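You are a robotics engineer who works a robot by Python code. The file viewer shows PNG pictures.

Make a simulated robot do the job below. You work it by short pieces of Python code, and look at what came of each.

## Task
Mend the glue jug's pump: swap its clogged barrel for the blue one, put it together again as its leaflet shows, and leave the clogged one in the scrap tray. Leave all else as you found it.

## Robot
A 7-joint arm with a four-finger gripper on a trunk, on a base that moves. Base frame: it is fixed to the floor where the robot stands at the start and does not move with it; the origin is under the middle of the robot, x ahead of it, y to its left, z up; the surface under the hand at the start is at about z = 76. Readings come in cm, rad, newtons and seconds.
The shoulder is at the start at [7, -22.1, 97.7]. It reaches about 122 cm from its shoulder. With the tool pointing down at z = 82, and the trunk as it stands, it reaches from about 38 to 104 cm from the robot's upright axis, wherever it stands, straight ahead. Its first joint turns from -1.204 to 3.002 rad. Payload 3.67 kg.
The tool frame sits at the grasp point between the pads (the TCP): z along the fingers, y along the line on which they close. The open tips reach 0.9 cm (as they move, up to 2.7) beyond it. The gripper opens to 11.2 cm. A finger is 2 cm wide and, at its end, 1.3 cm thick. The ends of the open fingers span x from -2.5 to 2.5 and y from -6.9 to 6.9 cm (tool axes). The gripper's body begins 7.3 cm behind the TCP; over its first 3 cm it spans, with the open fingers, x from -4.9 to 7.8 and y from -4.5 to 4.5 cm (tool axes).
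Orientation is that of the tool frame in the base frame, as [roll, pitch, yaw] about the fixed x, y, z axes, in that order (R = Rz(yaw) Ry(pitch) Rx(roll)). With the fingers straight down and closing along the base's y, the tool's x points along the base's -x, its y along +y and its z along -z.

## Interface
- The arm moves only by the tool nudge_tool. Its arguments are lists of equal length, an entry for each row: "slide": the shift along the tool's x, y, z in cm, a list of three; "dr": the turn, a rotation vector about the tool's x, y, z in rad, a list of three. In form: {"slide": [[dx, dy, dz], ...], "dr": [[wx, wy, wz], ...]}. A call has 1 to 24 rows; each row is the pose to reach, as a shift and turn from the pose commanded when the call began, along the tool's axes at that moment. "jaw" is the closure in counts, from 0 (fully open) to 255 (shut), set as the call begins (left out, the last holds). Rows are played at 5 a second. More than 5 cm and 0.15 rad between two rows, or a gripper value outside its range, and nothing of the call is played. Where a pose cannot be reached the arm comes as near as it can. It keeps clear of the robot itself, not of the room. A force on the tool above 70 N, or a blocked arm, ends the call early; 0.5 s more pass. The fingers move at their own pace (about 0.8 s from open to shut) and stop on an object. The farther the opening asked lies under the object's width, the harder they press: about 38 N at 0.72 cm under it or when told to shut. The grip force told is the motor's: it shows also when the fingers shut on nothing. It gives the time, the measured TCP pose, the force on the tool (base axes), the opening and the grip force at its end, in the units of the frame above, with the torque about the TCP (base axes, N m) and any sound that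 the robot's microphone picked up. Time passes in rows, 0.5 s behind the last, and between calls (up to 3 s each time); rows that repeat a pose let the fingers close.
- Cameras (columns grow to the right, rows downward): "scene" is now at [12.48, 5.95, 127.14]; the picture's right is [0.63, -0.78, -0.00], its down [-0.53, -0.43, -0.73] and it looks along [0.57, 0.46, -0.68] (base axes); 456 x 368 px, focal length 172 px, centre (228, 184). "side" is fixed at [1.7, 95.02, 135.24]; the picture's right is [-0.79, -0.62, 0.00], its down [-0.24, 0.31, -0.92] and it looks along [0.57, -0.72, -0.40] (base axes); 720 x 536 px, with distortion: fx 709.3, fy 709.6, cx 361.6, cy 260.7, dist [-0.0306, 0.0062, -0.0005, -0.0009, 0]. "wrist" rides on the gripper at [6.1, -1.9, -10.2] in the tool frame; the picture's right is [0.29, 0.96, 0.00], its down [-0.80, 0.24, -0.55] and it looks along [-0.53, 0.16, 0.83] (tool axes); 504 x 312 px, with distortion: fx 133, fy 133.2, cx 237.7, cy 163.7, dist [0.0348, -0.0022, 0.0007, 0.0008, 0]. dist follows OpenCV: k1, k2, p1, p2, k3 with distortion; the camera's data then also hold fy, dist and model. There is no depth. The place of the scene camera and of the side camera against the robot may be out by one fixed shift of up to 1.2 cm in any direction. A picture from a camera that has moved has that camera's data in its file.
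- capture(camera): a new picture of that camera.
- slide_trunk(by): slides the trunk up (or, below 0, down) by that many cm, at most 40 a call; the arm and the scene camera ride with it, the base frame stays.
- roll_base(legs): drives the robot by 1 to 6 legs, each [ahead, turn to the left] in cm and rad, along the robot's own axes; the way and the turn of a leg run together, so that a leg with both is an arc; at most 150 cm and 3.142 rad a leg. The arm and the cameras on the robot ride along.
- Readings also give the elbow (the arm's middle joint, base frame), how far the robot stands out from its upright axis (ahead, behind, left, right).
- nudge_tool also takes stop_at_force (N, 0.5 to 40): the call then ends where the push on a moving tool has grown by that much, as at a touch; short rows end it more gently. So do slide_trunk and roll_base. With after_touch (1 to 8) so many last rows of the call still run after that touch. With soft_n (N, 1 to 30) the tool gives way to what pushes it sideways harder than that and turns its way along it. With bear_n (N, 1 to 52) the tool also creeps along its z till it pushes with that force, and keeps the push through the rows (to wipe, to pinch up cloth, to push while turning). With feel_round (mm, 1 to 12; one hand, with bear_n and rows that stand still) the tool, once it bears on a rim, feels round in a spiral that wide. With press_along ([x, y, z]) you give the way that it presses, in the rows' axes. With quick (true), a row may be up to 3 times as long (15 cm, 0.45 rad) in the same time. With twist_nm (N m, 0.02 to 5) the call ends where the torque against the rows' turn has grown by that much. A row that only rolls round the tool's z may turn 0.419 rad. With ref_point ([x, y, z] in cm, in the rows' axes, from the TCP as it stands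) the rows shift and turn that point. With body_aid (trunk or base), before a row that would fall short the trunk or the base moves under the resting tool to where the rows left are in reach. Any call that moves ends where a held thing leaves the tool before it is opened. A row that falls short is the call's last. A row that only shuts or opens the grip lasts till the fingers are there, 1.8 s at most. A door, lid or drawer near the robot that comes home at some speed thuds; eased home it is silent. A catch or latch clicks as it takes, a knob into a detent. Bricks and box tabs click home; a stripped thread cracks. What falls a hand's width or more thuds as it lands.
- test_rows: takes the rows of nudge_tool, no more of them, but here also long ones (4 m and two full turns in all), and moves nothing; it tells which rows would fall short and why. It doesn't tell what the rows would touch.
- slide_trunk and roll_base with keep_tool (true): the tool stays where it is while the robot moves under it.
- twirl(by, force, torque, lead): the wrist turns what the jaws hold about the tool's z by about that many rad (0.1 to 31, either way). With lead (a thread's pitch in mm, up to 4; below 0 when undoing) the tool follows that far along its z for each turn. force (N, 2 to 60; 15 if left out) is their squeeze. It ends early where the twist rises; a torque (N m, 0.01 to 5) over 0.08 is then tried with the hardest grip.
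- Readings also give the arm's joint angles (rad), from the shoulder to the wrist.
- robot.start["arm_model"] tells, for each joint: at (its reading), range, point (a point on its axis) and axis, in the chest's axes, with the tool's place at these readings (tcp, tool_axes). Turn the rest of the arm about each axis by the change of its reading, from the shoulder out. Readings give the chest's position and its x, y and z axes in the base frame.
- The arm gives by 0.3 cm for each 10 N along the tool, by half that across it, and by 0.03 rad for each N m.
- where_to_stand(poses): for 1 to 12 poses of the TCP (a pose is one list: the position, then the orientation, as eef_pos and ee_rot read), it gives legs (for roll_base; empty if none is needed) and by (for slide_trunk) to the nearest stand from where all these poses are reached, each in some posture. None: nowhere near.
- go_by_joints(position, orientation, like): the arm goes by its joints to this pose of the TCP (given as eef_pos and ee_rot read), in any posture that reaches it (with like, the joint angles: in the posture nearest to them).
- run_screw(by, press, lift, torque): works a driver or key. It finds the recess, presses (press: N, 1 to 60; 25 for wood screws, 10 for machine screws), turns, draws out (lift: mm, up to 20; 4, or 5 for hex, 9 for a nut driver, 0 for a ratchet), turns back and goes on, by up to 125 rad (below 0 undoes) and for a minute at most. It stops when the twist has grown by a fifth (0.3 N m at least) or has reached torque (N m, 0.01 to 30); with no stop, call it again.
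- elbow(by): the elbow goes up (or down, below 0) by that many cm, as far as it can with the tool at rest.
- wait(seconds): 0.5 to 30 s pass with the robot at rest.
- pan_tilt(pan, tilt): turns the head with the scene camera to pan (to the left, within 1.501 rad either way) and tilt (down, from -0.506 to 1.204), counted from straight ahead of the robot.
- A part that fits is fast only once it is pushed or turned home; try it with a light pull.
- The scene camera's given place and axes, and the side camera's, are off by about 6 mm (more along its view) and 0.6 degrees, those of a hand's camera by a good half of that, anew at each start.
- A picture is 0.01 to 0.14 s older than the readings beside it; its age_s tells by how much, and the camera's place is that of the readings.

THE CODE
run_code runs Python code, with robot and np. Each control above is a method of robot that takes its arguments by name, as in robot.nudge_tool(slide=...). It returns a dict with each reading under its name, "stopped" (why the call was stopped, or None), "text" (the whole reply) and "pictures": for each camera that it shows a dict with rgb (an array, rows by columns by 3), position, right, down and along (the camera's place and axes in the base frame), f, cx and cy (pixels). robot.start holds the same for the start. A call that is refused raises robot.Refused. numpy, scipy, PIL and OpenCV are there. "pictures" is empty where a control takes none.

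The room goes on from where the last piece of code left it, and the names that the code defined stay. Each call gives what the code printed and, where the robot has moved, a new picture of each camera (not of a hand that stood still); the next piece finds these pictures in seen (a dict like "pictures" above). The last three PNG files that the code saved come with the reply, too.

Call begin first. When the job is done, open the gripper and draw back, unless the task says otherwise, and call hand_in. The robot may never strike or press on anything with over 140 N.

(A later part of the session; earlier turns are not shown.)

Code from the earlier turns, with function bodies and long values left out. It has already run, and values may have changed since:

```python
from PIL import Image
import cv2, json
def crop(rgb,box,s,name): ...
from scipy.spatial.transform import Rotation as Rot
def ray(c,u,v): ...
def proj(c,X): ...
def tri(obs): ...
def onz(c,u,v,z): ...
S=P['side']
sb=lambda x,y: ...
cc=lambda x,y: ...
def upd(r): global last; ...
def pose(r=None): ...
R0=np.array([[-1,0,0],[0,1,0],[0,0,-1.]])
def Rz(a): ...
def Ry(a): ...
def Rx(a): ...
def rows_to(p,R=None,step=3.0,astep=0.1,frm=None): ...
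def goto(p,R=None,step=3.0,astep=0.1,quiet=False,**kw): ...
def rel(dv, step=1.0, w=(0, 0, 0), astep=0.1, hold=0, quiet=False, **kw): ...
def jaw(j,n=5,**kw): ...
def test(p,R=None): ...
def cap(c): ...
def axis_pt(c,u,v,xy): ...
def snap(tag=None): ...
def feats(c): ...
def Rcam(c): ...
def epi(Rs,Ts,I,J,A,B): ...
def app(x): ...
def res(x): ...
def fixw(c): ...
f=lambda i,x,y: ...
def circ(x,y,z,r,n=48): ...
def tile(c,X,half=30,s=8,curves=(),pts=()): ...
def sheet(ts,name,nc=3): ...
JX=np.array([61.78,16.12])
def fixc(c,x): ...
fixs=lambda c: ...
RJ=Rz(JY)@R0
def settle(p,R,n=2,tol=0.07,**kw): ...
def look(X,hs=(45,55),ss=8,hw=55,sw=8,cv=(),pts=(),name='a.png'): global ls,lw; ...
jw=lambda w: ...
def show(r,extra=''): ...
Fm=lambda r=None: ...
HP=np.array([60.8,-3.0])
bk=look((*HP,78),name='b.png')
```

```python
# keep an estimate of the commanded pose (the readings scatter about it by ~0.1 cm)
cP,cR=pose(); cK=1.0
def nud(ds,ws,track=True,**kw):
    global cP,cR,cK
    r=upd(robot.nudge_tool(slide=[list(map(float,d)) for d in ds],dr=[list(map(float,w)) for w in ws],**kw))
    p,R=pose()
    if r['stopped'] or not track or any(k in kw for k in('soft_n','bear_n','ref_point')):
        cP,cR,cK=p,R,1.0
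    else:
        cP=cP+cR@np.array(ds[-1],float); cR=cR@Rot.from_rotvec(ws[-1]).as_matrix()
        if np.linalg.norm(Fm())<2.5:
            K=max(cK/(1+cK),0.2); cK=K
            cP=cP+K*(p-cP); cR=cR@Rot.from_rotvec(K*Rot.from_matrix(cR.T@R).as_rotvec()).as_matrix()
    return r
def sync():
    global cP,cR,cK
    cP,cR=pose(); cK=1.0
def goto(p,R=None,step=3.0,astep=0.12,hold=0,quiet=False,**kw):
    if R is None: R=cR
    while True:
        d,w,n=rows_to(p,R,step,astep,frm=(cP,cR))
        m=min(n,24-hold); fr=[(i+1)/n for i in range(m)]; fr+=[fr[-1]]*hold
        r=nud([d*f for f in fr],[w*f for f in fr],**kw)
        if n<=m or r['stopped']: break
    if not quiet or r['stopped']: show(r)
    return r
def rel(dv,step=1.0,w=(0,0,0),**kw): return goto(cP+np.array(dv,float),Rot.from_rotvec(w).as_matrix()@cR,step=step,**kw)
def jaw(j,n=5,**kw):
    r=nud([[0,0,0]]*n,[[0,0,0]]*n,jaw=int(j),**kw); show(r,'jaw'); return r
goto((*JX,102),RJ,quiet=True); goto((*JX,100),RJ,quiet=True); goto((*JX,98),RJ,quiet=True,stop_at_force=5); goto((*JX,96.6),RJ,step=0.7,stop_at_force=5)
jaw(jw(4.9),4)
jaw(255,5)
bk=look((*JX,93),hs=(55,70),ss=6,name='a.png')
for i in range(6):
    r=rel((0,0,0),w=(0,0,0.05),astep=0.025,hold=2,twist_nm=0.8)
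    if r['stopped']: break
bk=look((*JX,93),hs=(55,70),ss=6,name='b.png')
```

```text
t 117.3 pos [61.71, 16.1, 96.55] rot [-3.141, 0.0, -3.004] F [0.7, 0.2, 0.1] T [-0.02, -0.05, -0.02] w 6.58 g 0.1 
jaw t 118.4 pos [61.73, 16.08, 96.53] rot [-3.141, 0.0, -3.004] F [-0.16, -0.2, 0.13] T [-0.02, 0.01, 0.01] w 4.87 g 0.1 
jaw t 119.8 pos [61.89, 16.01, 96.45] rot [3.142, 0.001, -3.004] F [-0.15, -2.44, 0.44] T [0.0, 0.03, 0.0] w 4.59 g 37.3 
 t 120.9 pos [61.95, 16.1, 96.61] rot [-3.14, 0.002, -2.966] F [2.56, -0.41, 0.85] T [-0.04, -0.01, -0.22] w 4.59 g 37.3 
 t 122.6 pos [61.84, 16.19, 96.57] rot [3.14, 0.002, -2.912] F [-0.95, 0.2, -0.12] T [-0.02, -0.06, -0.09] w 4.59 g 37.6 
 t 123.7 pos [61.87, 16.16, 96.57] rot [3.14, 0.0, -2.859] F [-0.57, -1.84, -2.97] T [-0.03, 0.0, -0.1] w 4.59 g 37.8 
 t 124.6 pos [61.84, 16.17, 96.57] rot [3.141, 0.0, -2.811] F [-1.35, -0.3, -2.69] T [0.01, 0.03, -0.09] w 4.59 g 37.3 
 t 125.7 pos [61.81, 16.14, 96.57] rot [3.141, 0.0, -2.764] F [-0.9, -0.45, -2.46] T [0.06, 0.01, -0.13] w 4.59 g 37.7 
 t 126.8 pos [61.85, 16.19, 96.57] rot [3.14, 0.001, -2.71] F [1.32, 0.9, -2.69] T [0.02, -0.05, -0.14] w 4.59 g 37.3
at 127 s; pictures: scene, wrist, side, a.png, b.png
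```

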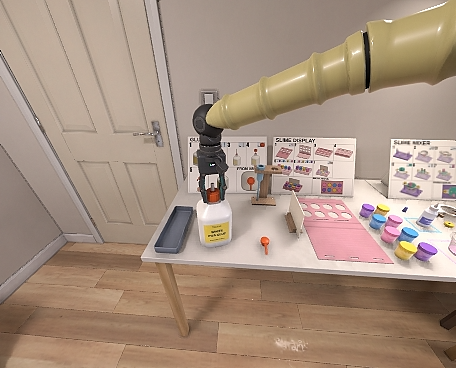

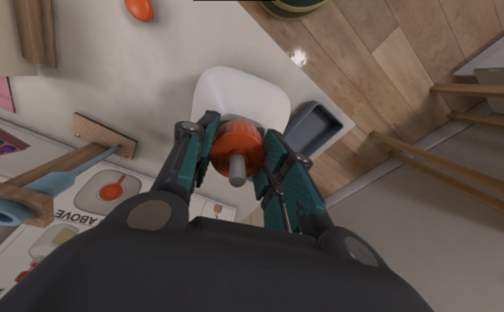

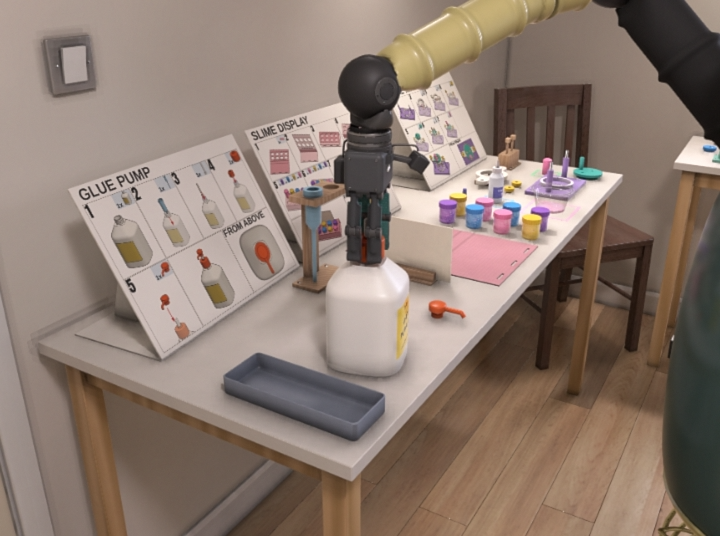

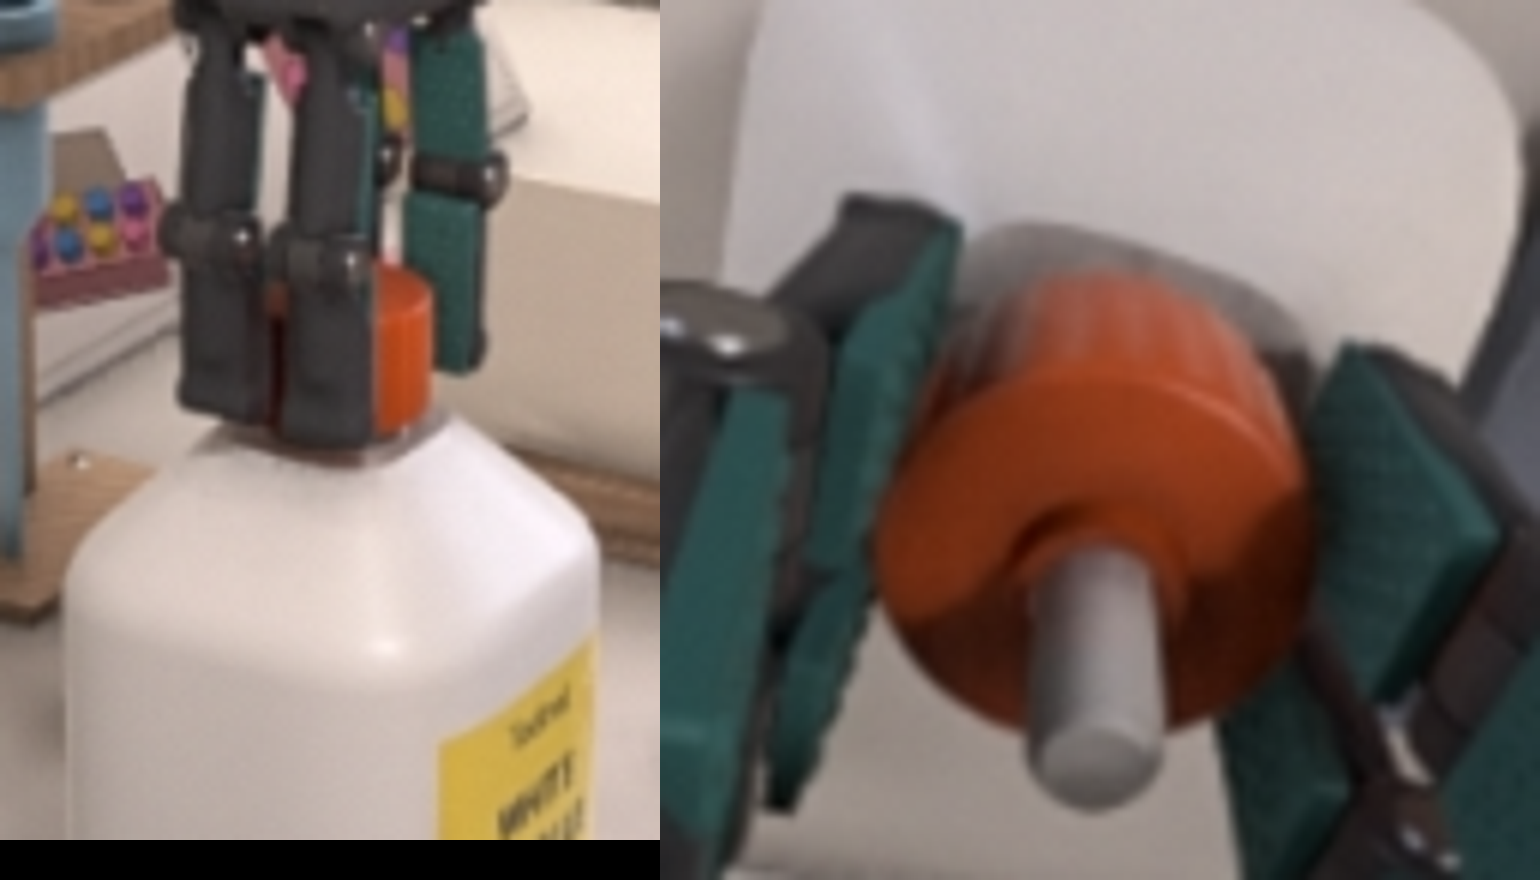

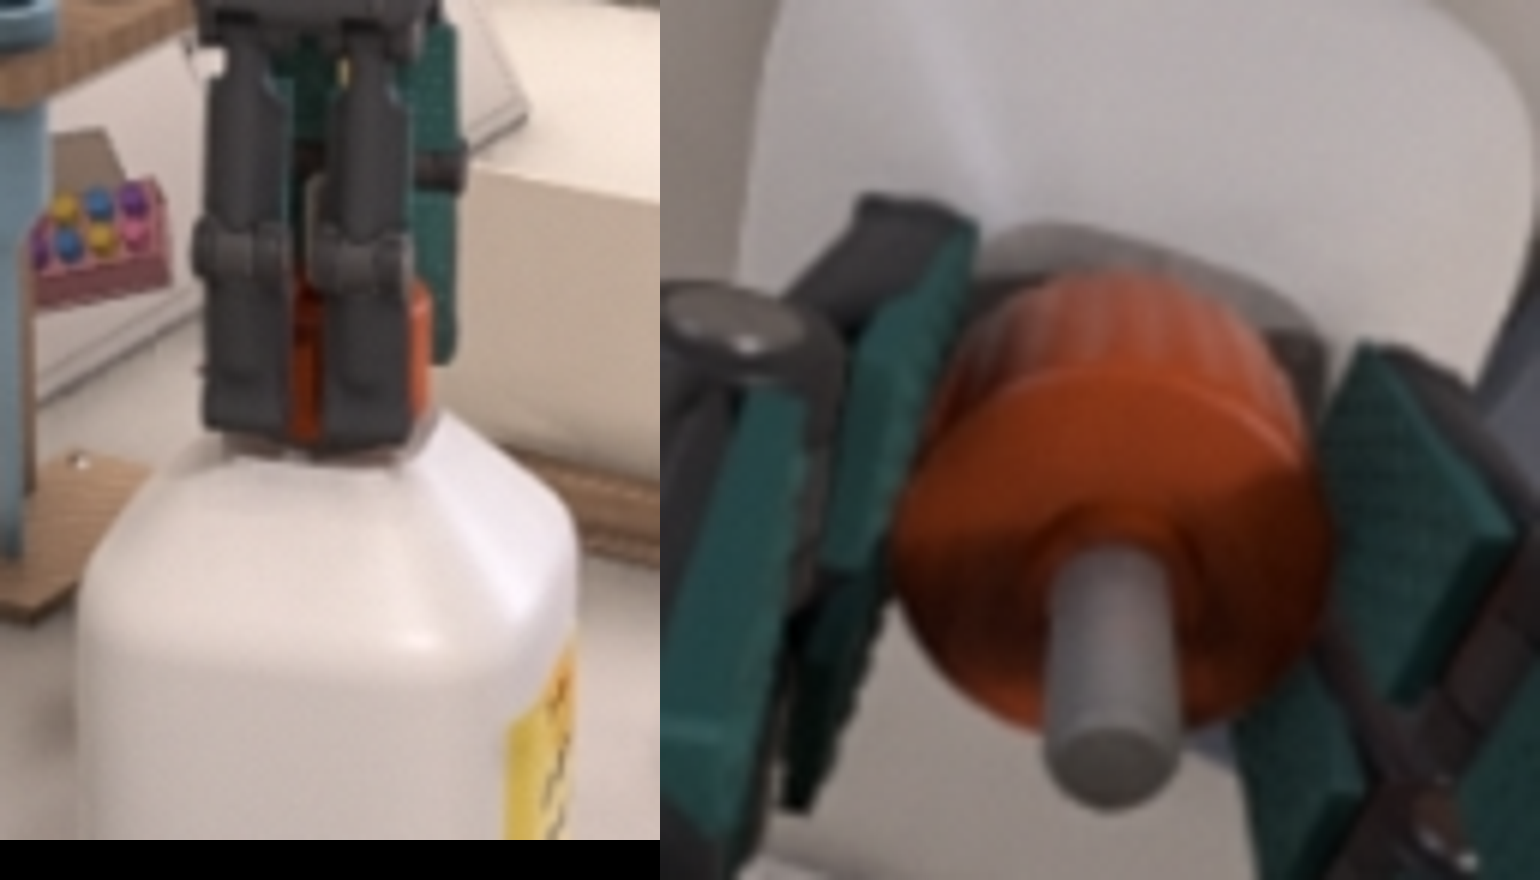

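```python
goto((*JX,96.5),RJ,astep=0.03,hold=2)
bk=look((*JX,88),hs=(55,80),ss=5,name='a.png')
r=nud([[0,0,0]]*12,[[0,0,0]]*12,bear_n=30); show(r,'bear')
for i in range(4):
    r=nud([[0,0,0]]*4,[[0,0,-0.025],[0,0,-0.05],[0,0,-0.05],[0,0,-0.05]],bear_n=30); show(r,'turn')
    if r['stopped']: break
bk=look((*JX,88),hs=(55,80),ss=5,name='b.png')
```

```text
t 129.9 pos [61.63, 16.21, 96.47] rot [3.139, 0.003, -3.001] F [1.18, -0.39, 0.92] T [-0.09, 0.01, 0.16] w 4.59 g 37.2 
bear t 132.6 pos [61.61, 16.21, 96.46] rot [3.141, 0.01, -3.003] F [3.42, -3.55, 26.8] T [-0.15, -0.02, 0.18] w 4.59 g 37.8 
turn t 133.6 pos [61.62, 16.22, 96.43] rot [-3.141, 0.007, -2.981] F [0.82, -3.64, 29.26] T [-0.16, -0.07, -0.51] w 4.59 g 37.4 
turn t 134.6 pos [61.67, 16.23, 96.46] rot [-3.14, 0.013, -2.925] F [2.98, -3.19, 28.39] T [-0.15, -0.13, -0.51] w 4.59 g 38.0 
turn t 135.7 pos [61.64, 16.25, 96.41] rot [3.14, 0.016, -2.875] F [1.06, -1.04, 28.24] T [-0.12, -0.06, -0.39] w 4.59 g 37.8 
turn t 136.7 pos [61.72, 16.22, 96.37] rot [3.138, 0.011, -2.828] F [0.5, -0.16, 28.94] T [-0.09, -0.05, -0.44] w 4.59 g 37.1
at 137 s; pictures: scene, wrist, side, a.png, b.png
```

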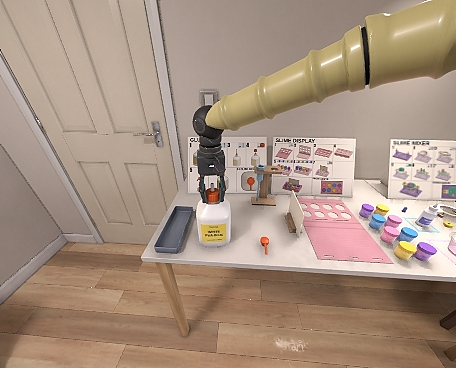

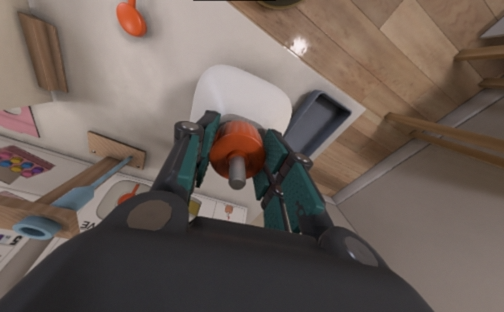

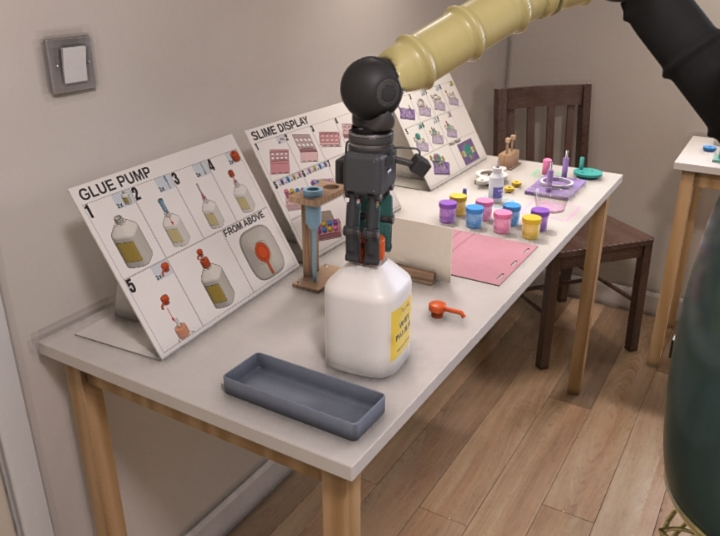

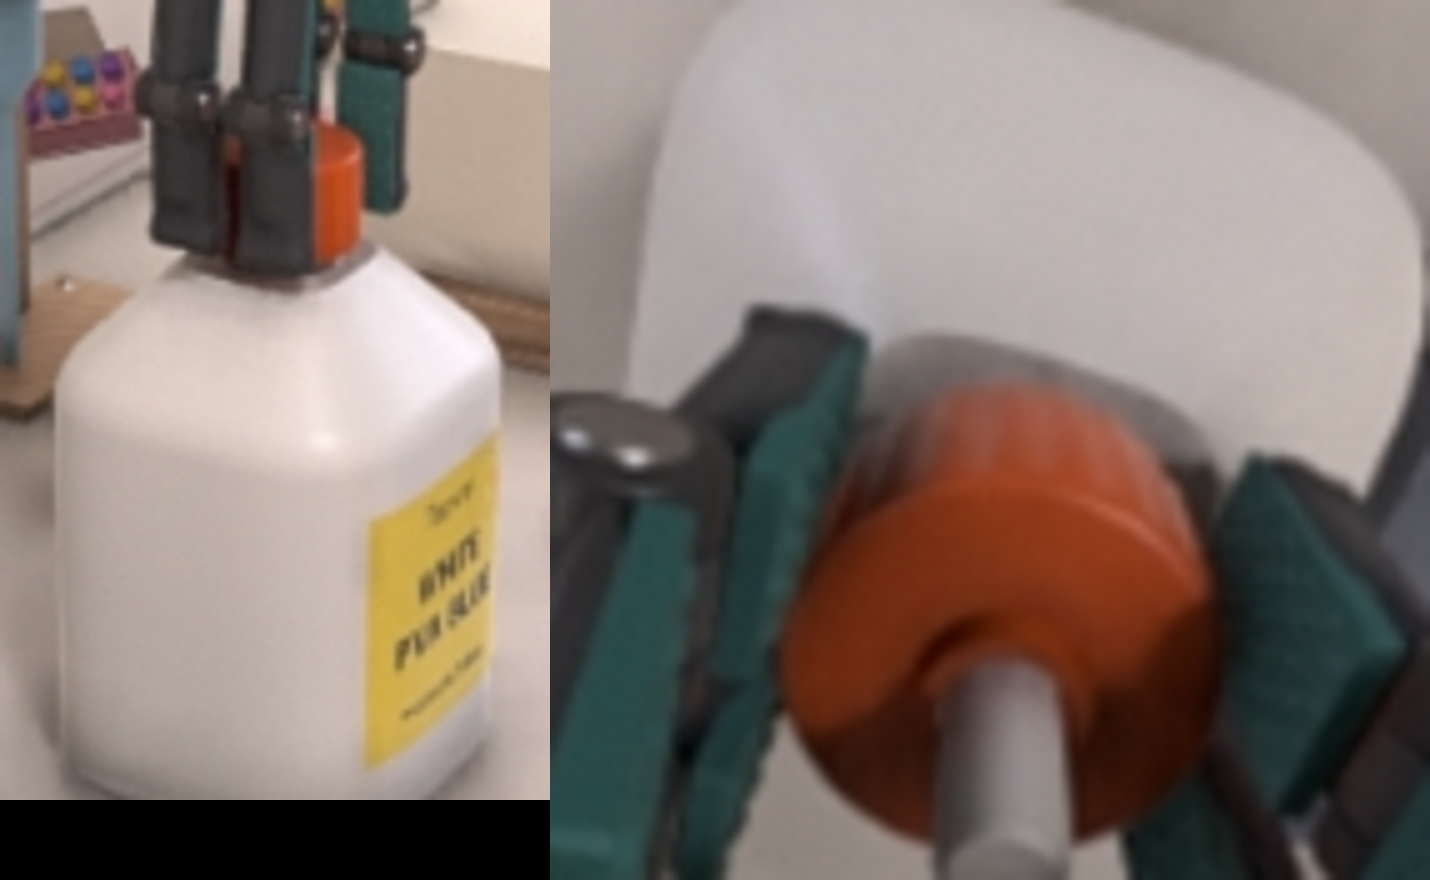

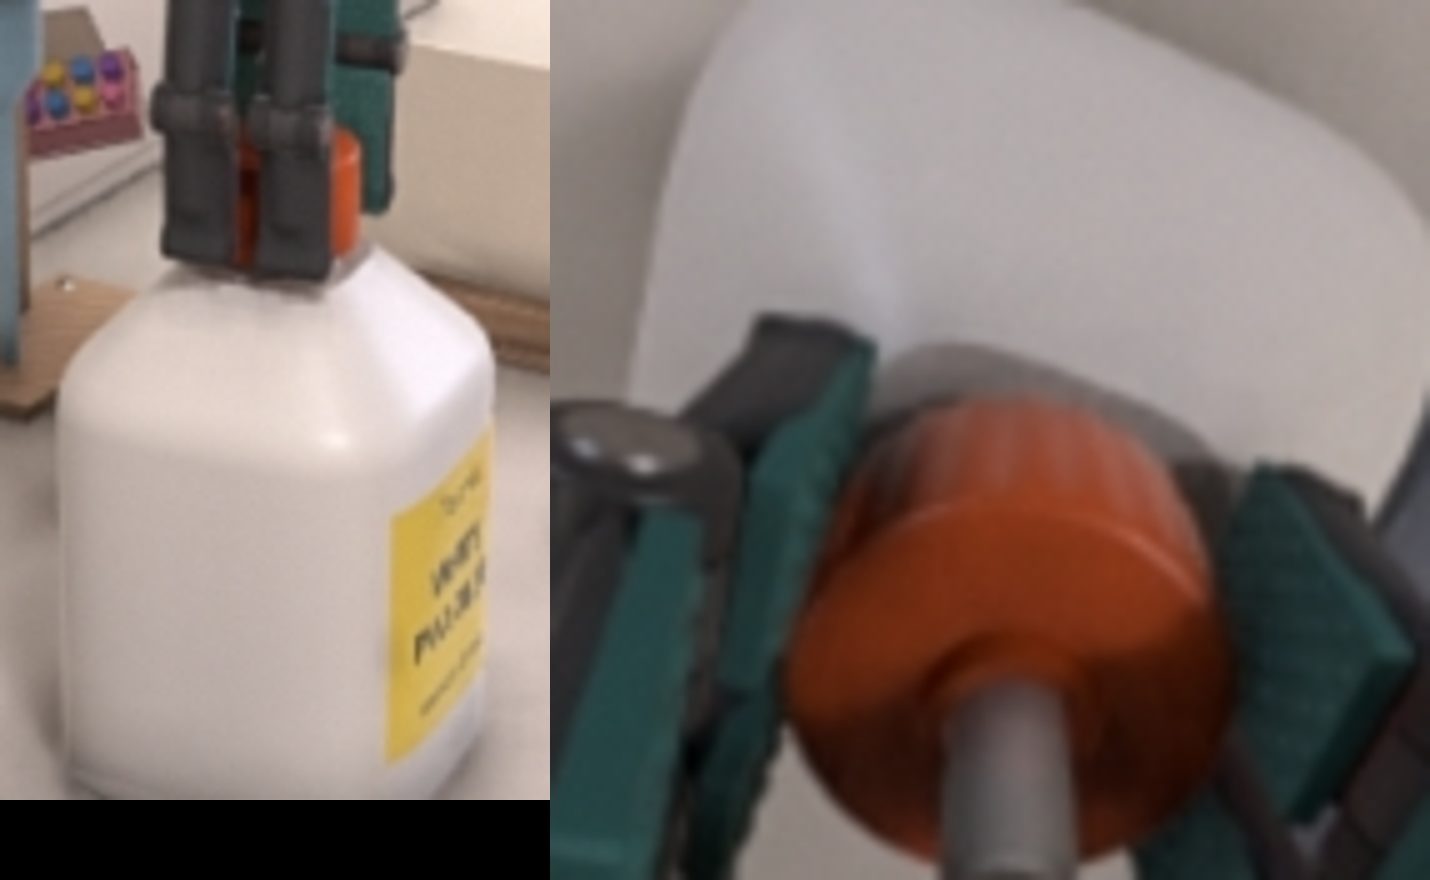

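```python
def label_u(c):
    im=c['rgb'].astype(float); y=(im[...,0]+im[...,1])/2-im[...,2]
    row=y[335:350,375:412].mean(0); lo=row[:5].mean(); hi=np.percentile(row,85); t=(lo+hi)/2
    i=np.argmax(row>t); return 375+i-1+(t-row[i-1])/(row[i]-row[i-1])
U0=label_u(S)
def jyaw(): return (label_u(cap('side'))-U0)/38.0
print(U0,jyaw())
r=nud([[0,0,0]]*8,[[0,0,0]]*8,bear_n=45); show(r,'bear'); print('jug',jyaw())
for i in range(4):
    r=nud([[0,0,0]]*4,[[0,0,-0.025],[0,0,-0.05],[0,0,-0.05],[0,0,-0.05]],bear_n=45); show(r,'turn'); print('jug',jyaw())
    if r['stopped']: break
bk=look((*JX,88),hs=(55,80),ss=5,name='b.png')
```

```text
384.881783919598 0.12860141085620194
bear t 138.6 pos [61.71, 16.27, 95.59] rot [-3.141, 0.004, -2.817] F [4.18, -0.18, 39.15] T [-0.1, 0.28, -0.21] w 4.59 g 37.9 
jug 0.12907401746960095
turn t 139.6 pos [61.66, 16.32, 95.59] rot [-3.141, 0.006, -2.778] F [3.6, 1.04, 44.55] T [-0.41, 0.27, -0.76] w 4.59 g 38.0 
jug 0.1647231378499148
turn t 140.6 pos [61.63, 16.22, 95.61] rot [3.141, 0.004, -2.738] F [1.36, 2.65, 45.38] T [-0.32, 0.34, -0.78] w 4.59 g 37.8 
jug 0.20916544743125828
turn t 141.6 pos [61.58, 16.21, 95.61] rot [3.141, 0.003, -2.679] F [-1.52, 0.91, 44.45] T [-0.2, 0.28, -0.68] w 4.59 g 37.6 
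jug 0.2710344346678106
turn t 142.6 pos [61.54, 16.33, 95.61] rot [3.141, 0.002, -2.63] F [-1.22, 0.39, 45.25] T [-0.3, 0.3, -0.58] w 4.59 g 37.7 
jug 0.3167762401619382
at 143 s; pictures: scene, wrist, side, b.png
```

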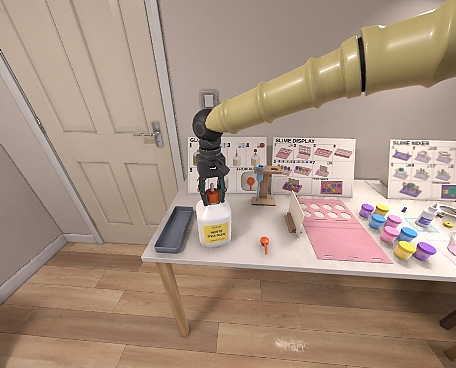

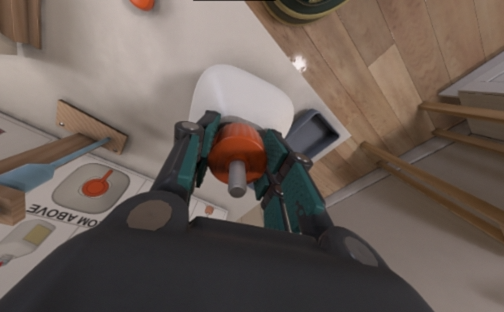

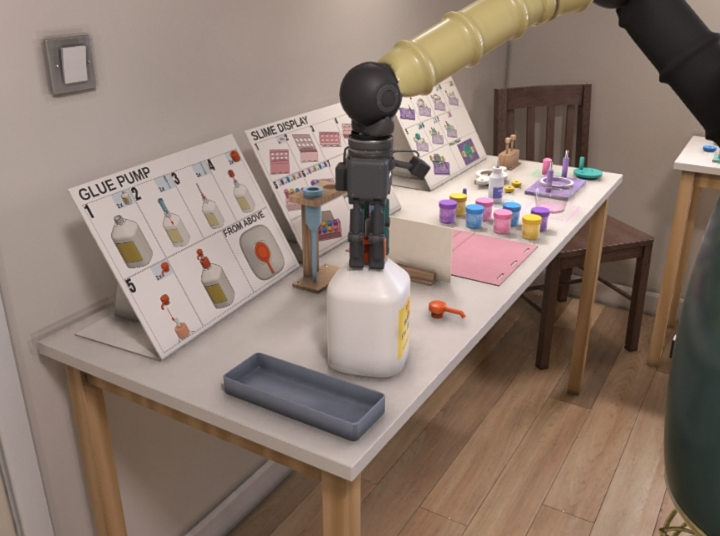

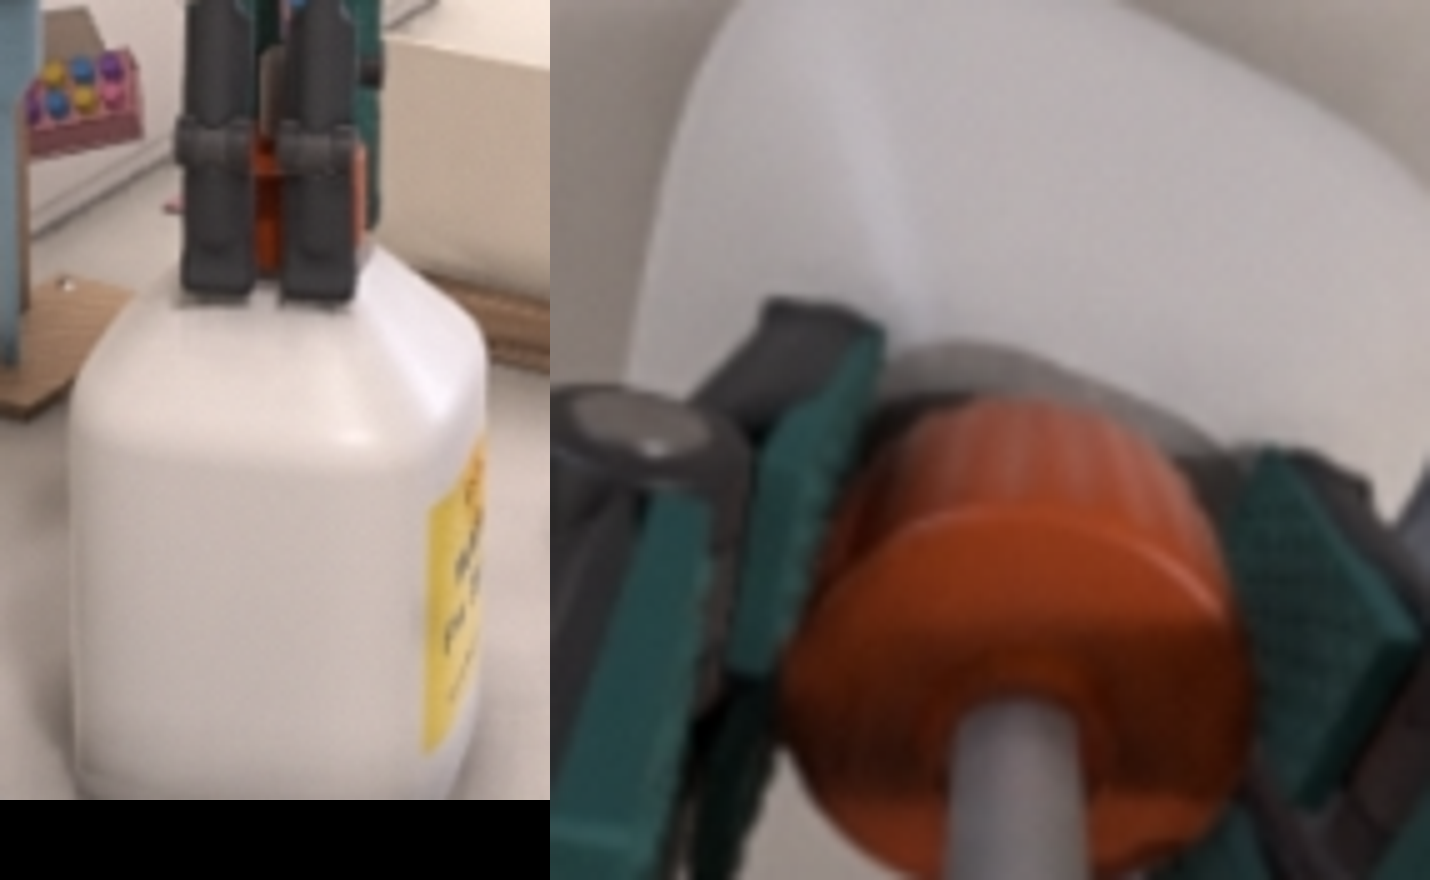

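```python
sync()
for i in range(8):
    r=rel((0,0,0.3),step=0.15,hold=2); 
    if Fm()[2]<8: break
sync(); r=rel((0,0,0.1),hold=2)
jaw(jw(5.6),4); sync()
goto((*JX,96.6),cR,step=0.5,hold=1); jaw(255,6)
y=jyaw(); rel((0,0,0),w=(0,0,-y),astep=0.04,hold=2); print(jyaw())
y=jyaw()
if abs(y)>0.01: rel((0,0,0),w=(0,0,-y),astep=0.04,hold=2); print(jyaw())
jaw(jw(6.5),4)
goto((*JX,106),RJ,quiet=True)
bk=look((*JX,96),hs=(55,80),ss=5,name='a.png')
# leaflet plane from the side picture
Sx=fixs(S)
L0=onz(Sx,161,360,76.3); L1=onz(Sx,300,266,76.3); print(L0,L1)
```

```text
t 143.5 pos [61.54, 16.33, 95.61] rot [3.141, 0.002, -2.63] F [-1.84, 0.5, 38.37] T [-0.22, 0.25, -0.6] w 4.59 g 37.6 
 t 144.4 pos [61.54, 16.33, 95.61] rot [3.141, 0.002, -2.63] F [-2.44, 1.69, 32.04] T [-0.19, 0.23, -0.61] w 4.59 g 37.6 
 t 145.3 pos [61.54, 16.33, 95.61] rot [3.14, 0.001, -2.626] F [-2.49, 1.66, 25.25] T [-0.18, 0.13, -0.47] w 4.59 g 37.0 
 t 146.2 pos [61.55, 16.33, 95.61] rot [3.14, 0.001, -2.625] F [-2.66, 1.67, 18.66] T [-0.16, 0.1, -0.42] w 4.59 g 37.9 
 t 147.1 pos [61.55, 16.32, 95.61] rot [-3.139, 0.001, -2.622] F [-3.49, 1.92, 12.31] T [-0.09, 0.03, -0.38] w 4.59 g 37.6 
 t 148.0 pos [61.55, 16.32, 95.61] rot [-3.139, 0.0, -2.62] F [-3.06, 1.8, 6.93] T [-0.11, 0.04, -0.23] w 4.59 g 37.4 
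 t 148.7 pos [61.55, 16.31, 95.61] rot [3.141, -0.001, -2.618] F [-3.67, 2.04, 3.48] T [-0.08, 0.05, -0.25] w 4.59 g 38.2 
jaw t 150.3 pos [61.56, 16.3, 95.61] rot [3.141, -0.001, -2.618] F [-0.03, 0.12, -0.05] T [0.04, 0.01, 0.0] w 5.56 g 0.0 
 t 151.4 pos [61.9, 16.02, 96.54] rot [-3.14, 0.0, -2.609] F [-0.4, 0.2, -0.3] T [-0.01, 0.01, -0.01] w 5.56 g 0.0 
jaw t 153.4 pos [61.75, 16.17, 96.53] rot [3.136, 0.002, -2.607] F [-2.81, 3.14, 0.32] T [0.02, -0.06, 0.0] w 4.69 g 38.1 
 t 155.7 pos [61.91, 16.04, 96.53] rot [3.139, 0.006, -2.93] F [0.16, -0.18, 0.95] T [0.06, 0.04, 0.15] w 4.62 g 36.2 
0.031536158607762765
 t 156.6 pos [61.93, 16.02, 96.54] rot [3.135, 0.007, -2.962] F [-0.21, 0.39, 0.46] T [0.07, 0.01, 0.11] w 4.62 g 36.5 
-0.005087431082538268
jaw t 157.8 pos [61.95, 16.0, 96.52] rot [3.137, 0.005, -2.973] F [-0.17, 0.12, 0.01] T [-0.01, -0.01, -0.02] w 6.48 g 0.1 
[86.66 37.76 76.3 ] [94.49 -3.4  76.3 ]
at 159 s; pictures: scene, wrist, side, a.png
```

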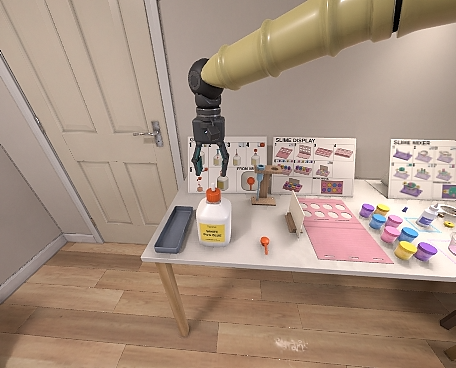

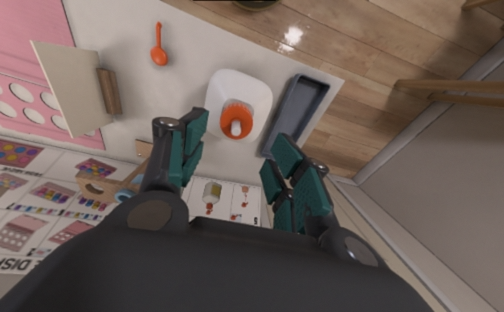

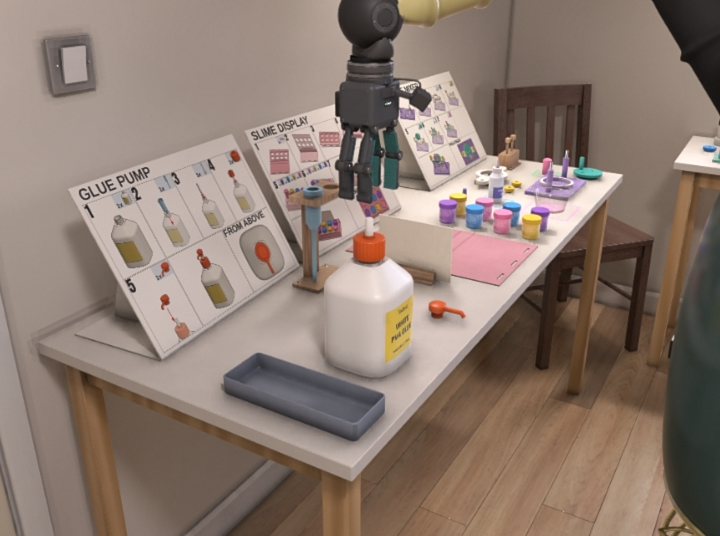

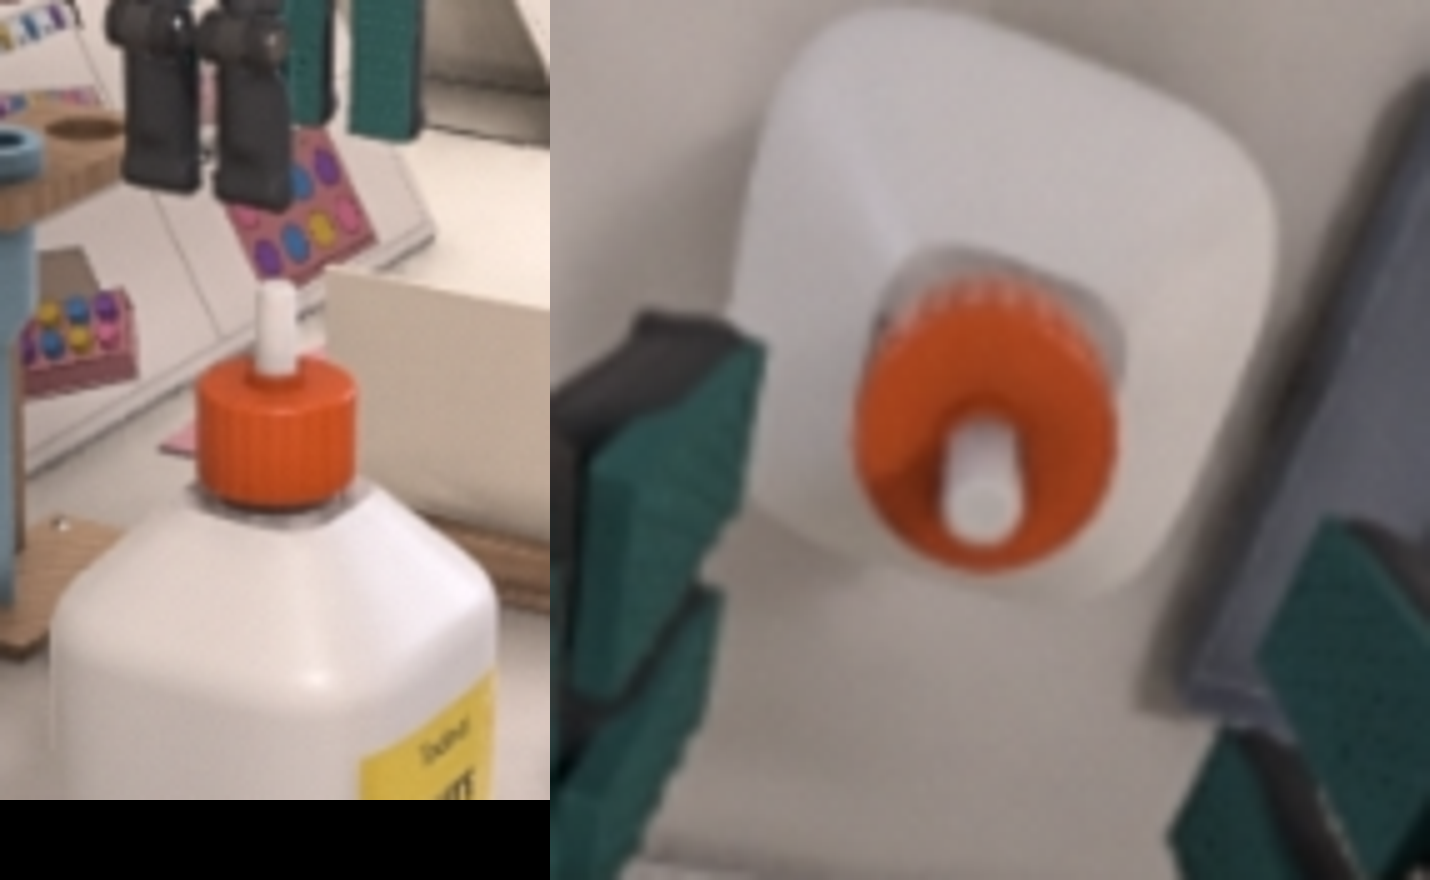

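```python
# leaflet plane: bottom edge L0-L1, tilt found from the top corners
e1=(L1-L0)/np.linalg.norm(L1-L0); nh=np.array([-e1[1],e1[0],0])
def on_perp(c,u,v,P0):
    o,d=ray(c,u,v); return o+d*((P0-o)@e1)/(d@e1)
T0=on_perp(Sx,68.5,188.5,L0); print(T0,tri([(Sx,68.5,188.5),cc(328,61)]),tri([(Sx,232,134),cc(853,127)]))
goto((76,12,110),Rz(-0.7)@R0,quiet=True,jaw=0)
lv=[]
for p,R in [((88,14,104),Rz(-1.4)@R0),((90,8,104),Rz(-1.4)@R0),((86,20,103),Rz(-1.4)@R0)]:
    r=goto(p,R,stop_at_force=6); robot.wait(seconds=0.5); lv.append(fixw(cap('wrist')))
    if r['stopped']: break
Image.fromarray(np.vstack([cv2.resize(c['rgb'][:,200:],None,fx=2.5,fy=2.5,interpolation=cv2.INTER_CUBIC)[:600] for c in lv])).save('a.png')
```

```text
[101.03977524  40.49551118 102.64037331] (array([ 99.99,  41.07, 103.05]), [0.07, 0.07]) (array([108.3 ,   0.3 , 103.01]), [0.38, 0.38])
 t 167.1 pos [87.97, 14.0, 104.04] rot [-3.141, 0.002, 1.747] F [0.1, 0.6, -0.9] T [0.01, 0.02, -0.01] w 11.17 g 0.1 
 t 170.6 pos [89.94, 7.99, 103.87] rot [-3.141, 0.002, 1.747] F [1.0, 0.0, -0.4] T [-0.01, 0.0, 0.01] w 11.17 g 0.0 
 t 176.7 pos [86.05, 19.98, 102.82] rot [-3.14, 0.005, 1.737] F [0.3, -0.6, 0.5] T [0.01, 0.02, 0.01] w 11.17 g 0.1
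at 177 s; pictures: scene, wrist, side, a.png
```

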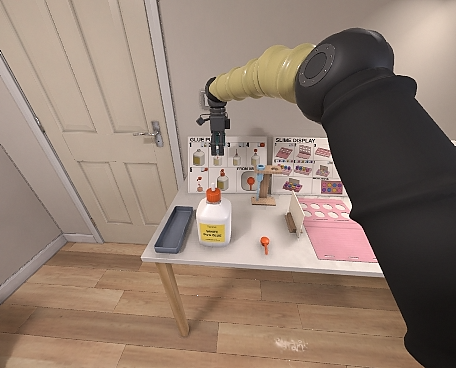

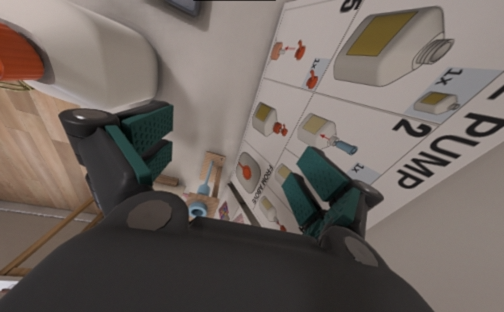

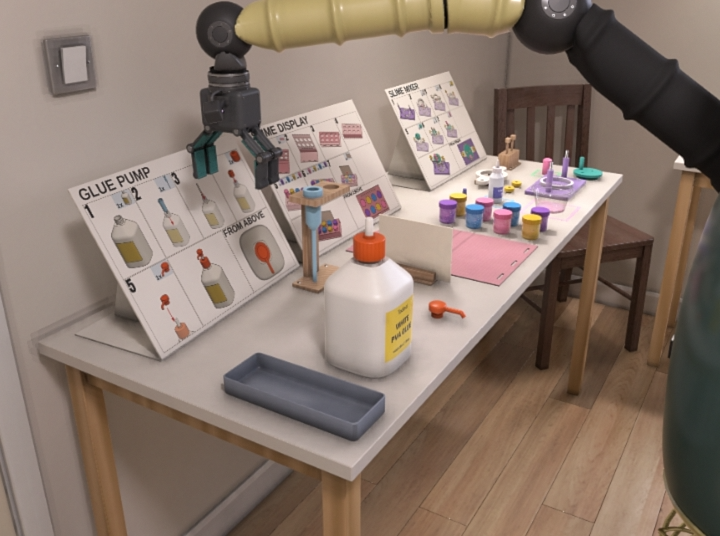

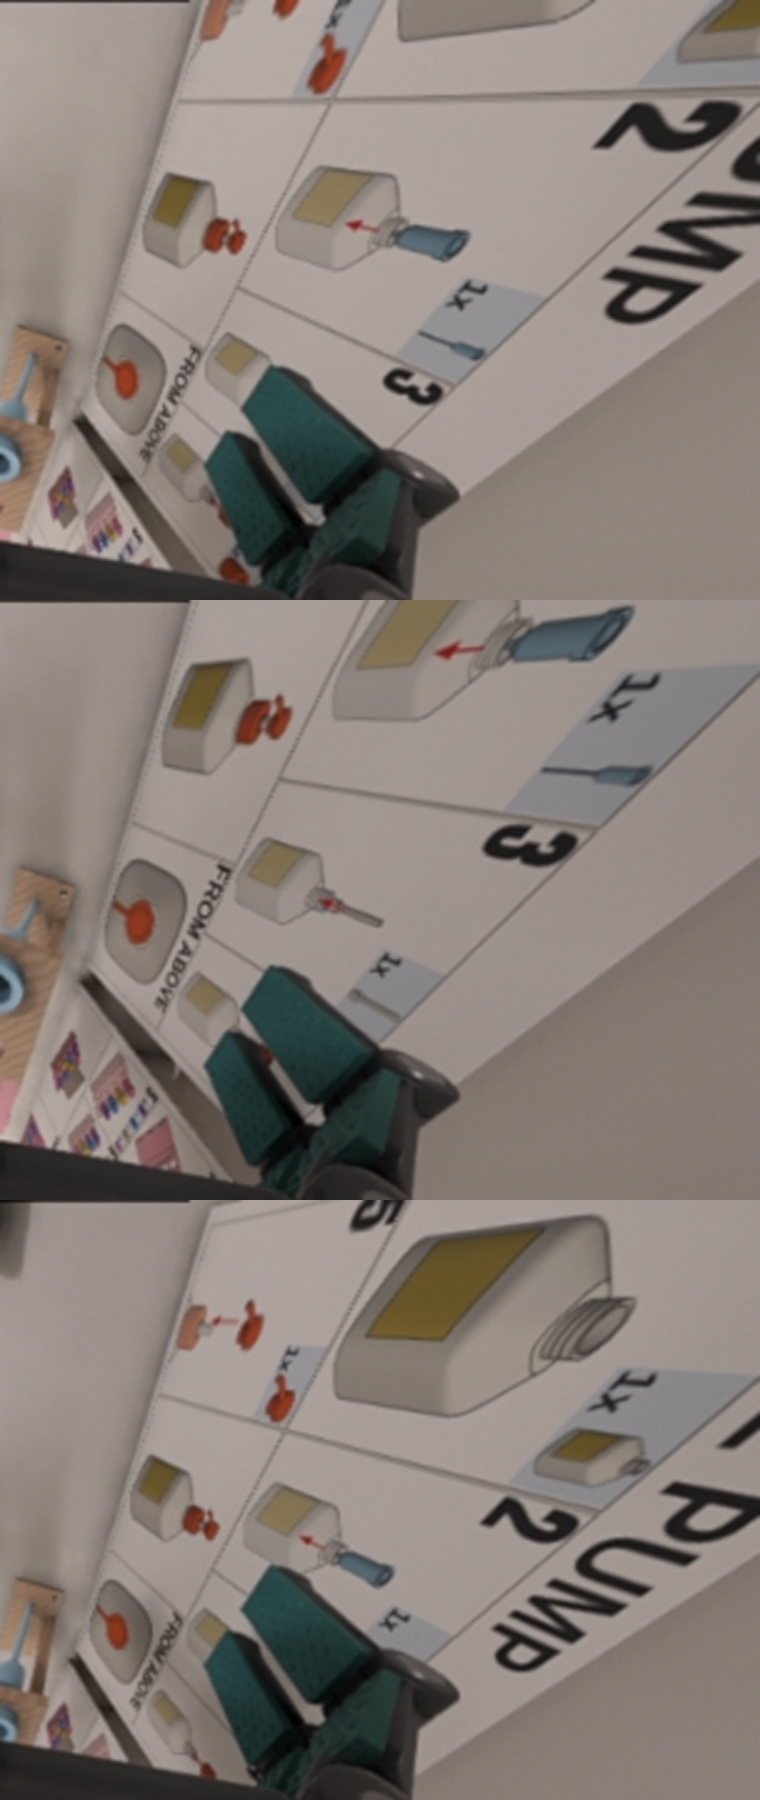

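```python
for p,R in [((92,-4,104),Rz(-1.4)@R0)]:
    r=goto(p,R,stop_at_force=6); robot.wait(seconds=0.5); lv.append(fixw(cap('wrist')))
e2=np.array([99.99+0.6,41.07-0.3,102.8])-L0; e2-=e1*(e2@e1); Lh=np.linalg.norm(e2); e2/=Lh
def rect(c,a0,a1,b0,b1,s=50):
    a,b=np.meshgrid(np.arange(a0,a1,1/s),np.arange(b1,b0,-1/s))
    X=L0+a.reshape(-1,1)*e1+b.reshape(-1,1)*e2
    p=proj(c,X).reshape(*a.shape,2).astype(np.float32)
    return cv2.remap(c['rgb'],p[...,0],p[...,1],cv2.INTER_CUBIC)
Image.fromarray(np.hstack([rect(lv[2],0,12,13,28),rect(lv[1],20,31,13,28),rect(lv[3],30,42,13,28)])).save('a.png')
goto((76,8,110),Rz(-0.6)@R0,quiet=True); goto((*JX,106),RJ,jaw=jw(6.5))
```

```text
t 187.8 pos [92.15, -4.03, 104.07] rot [-3.14, 0.003, 1.739] F [0.1, -0.4, 0.4] T [0.0, 0.0, 0.01] w 11.17 g 0.0 
 t 192.3 pos [61.67, 16.34, 105.95] rot [3.138, 0.0, -3.005] F [-0.3, -0.2, -0.3] T [-0.04, -0.02, -0.01] w 6.57 g 0.1
at 192 s; pictures: scene, wrist, side, a.png
```

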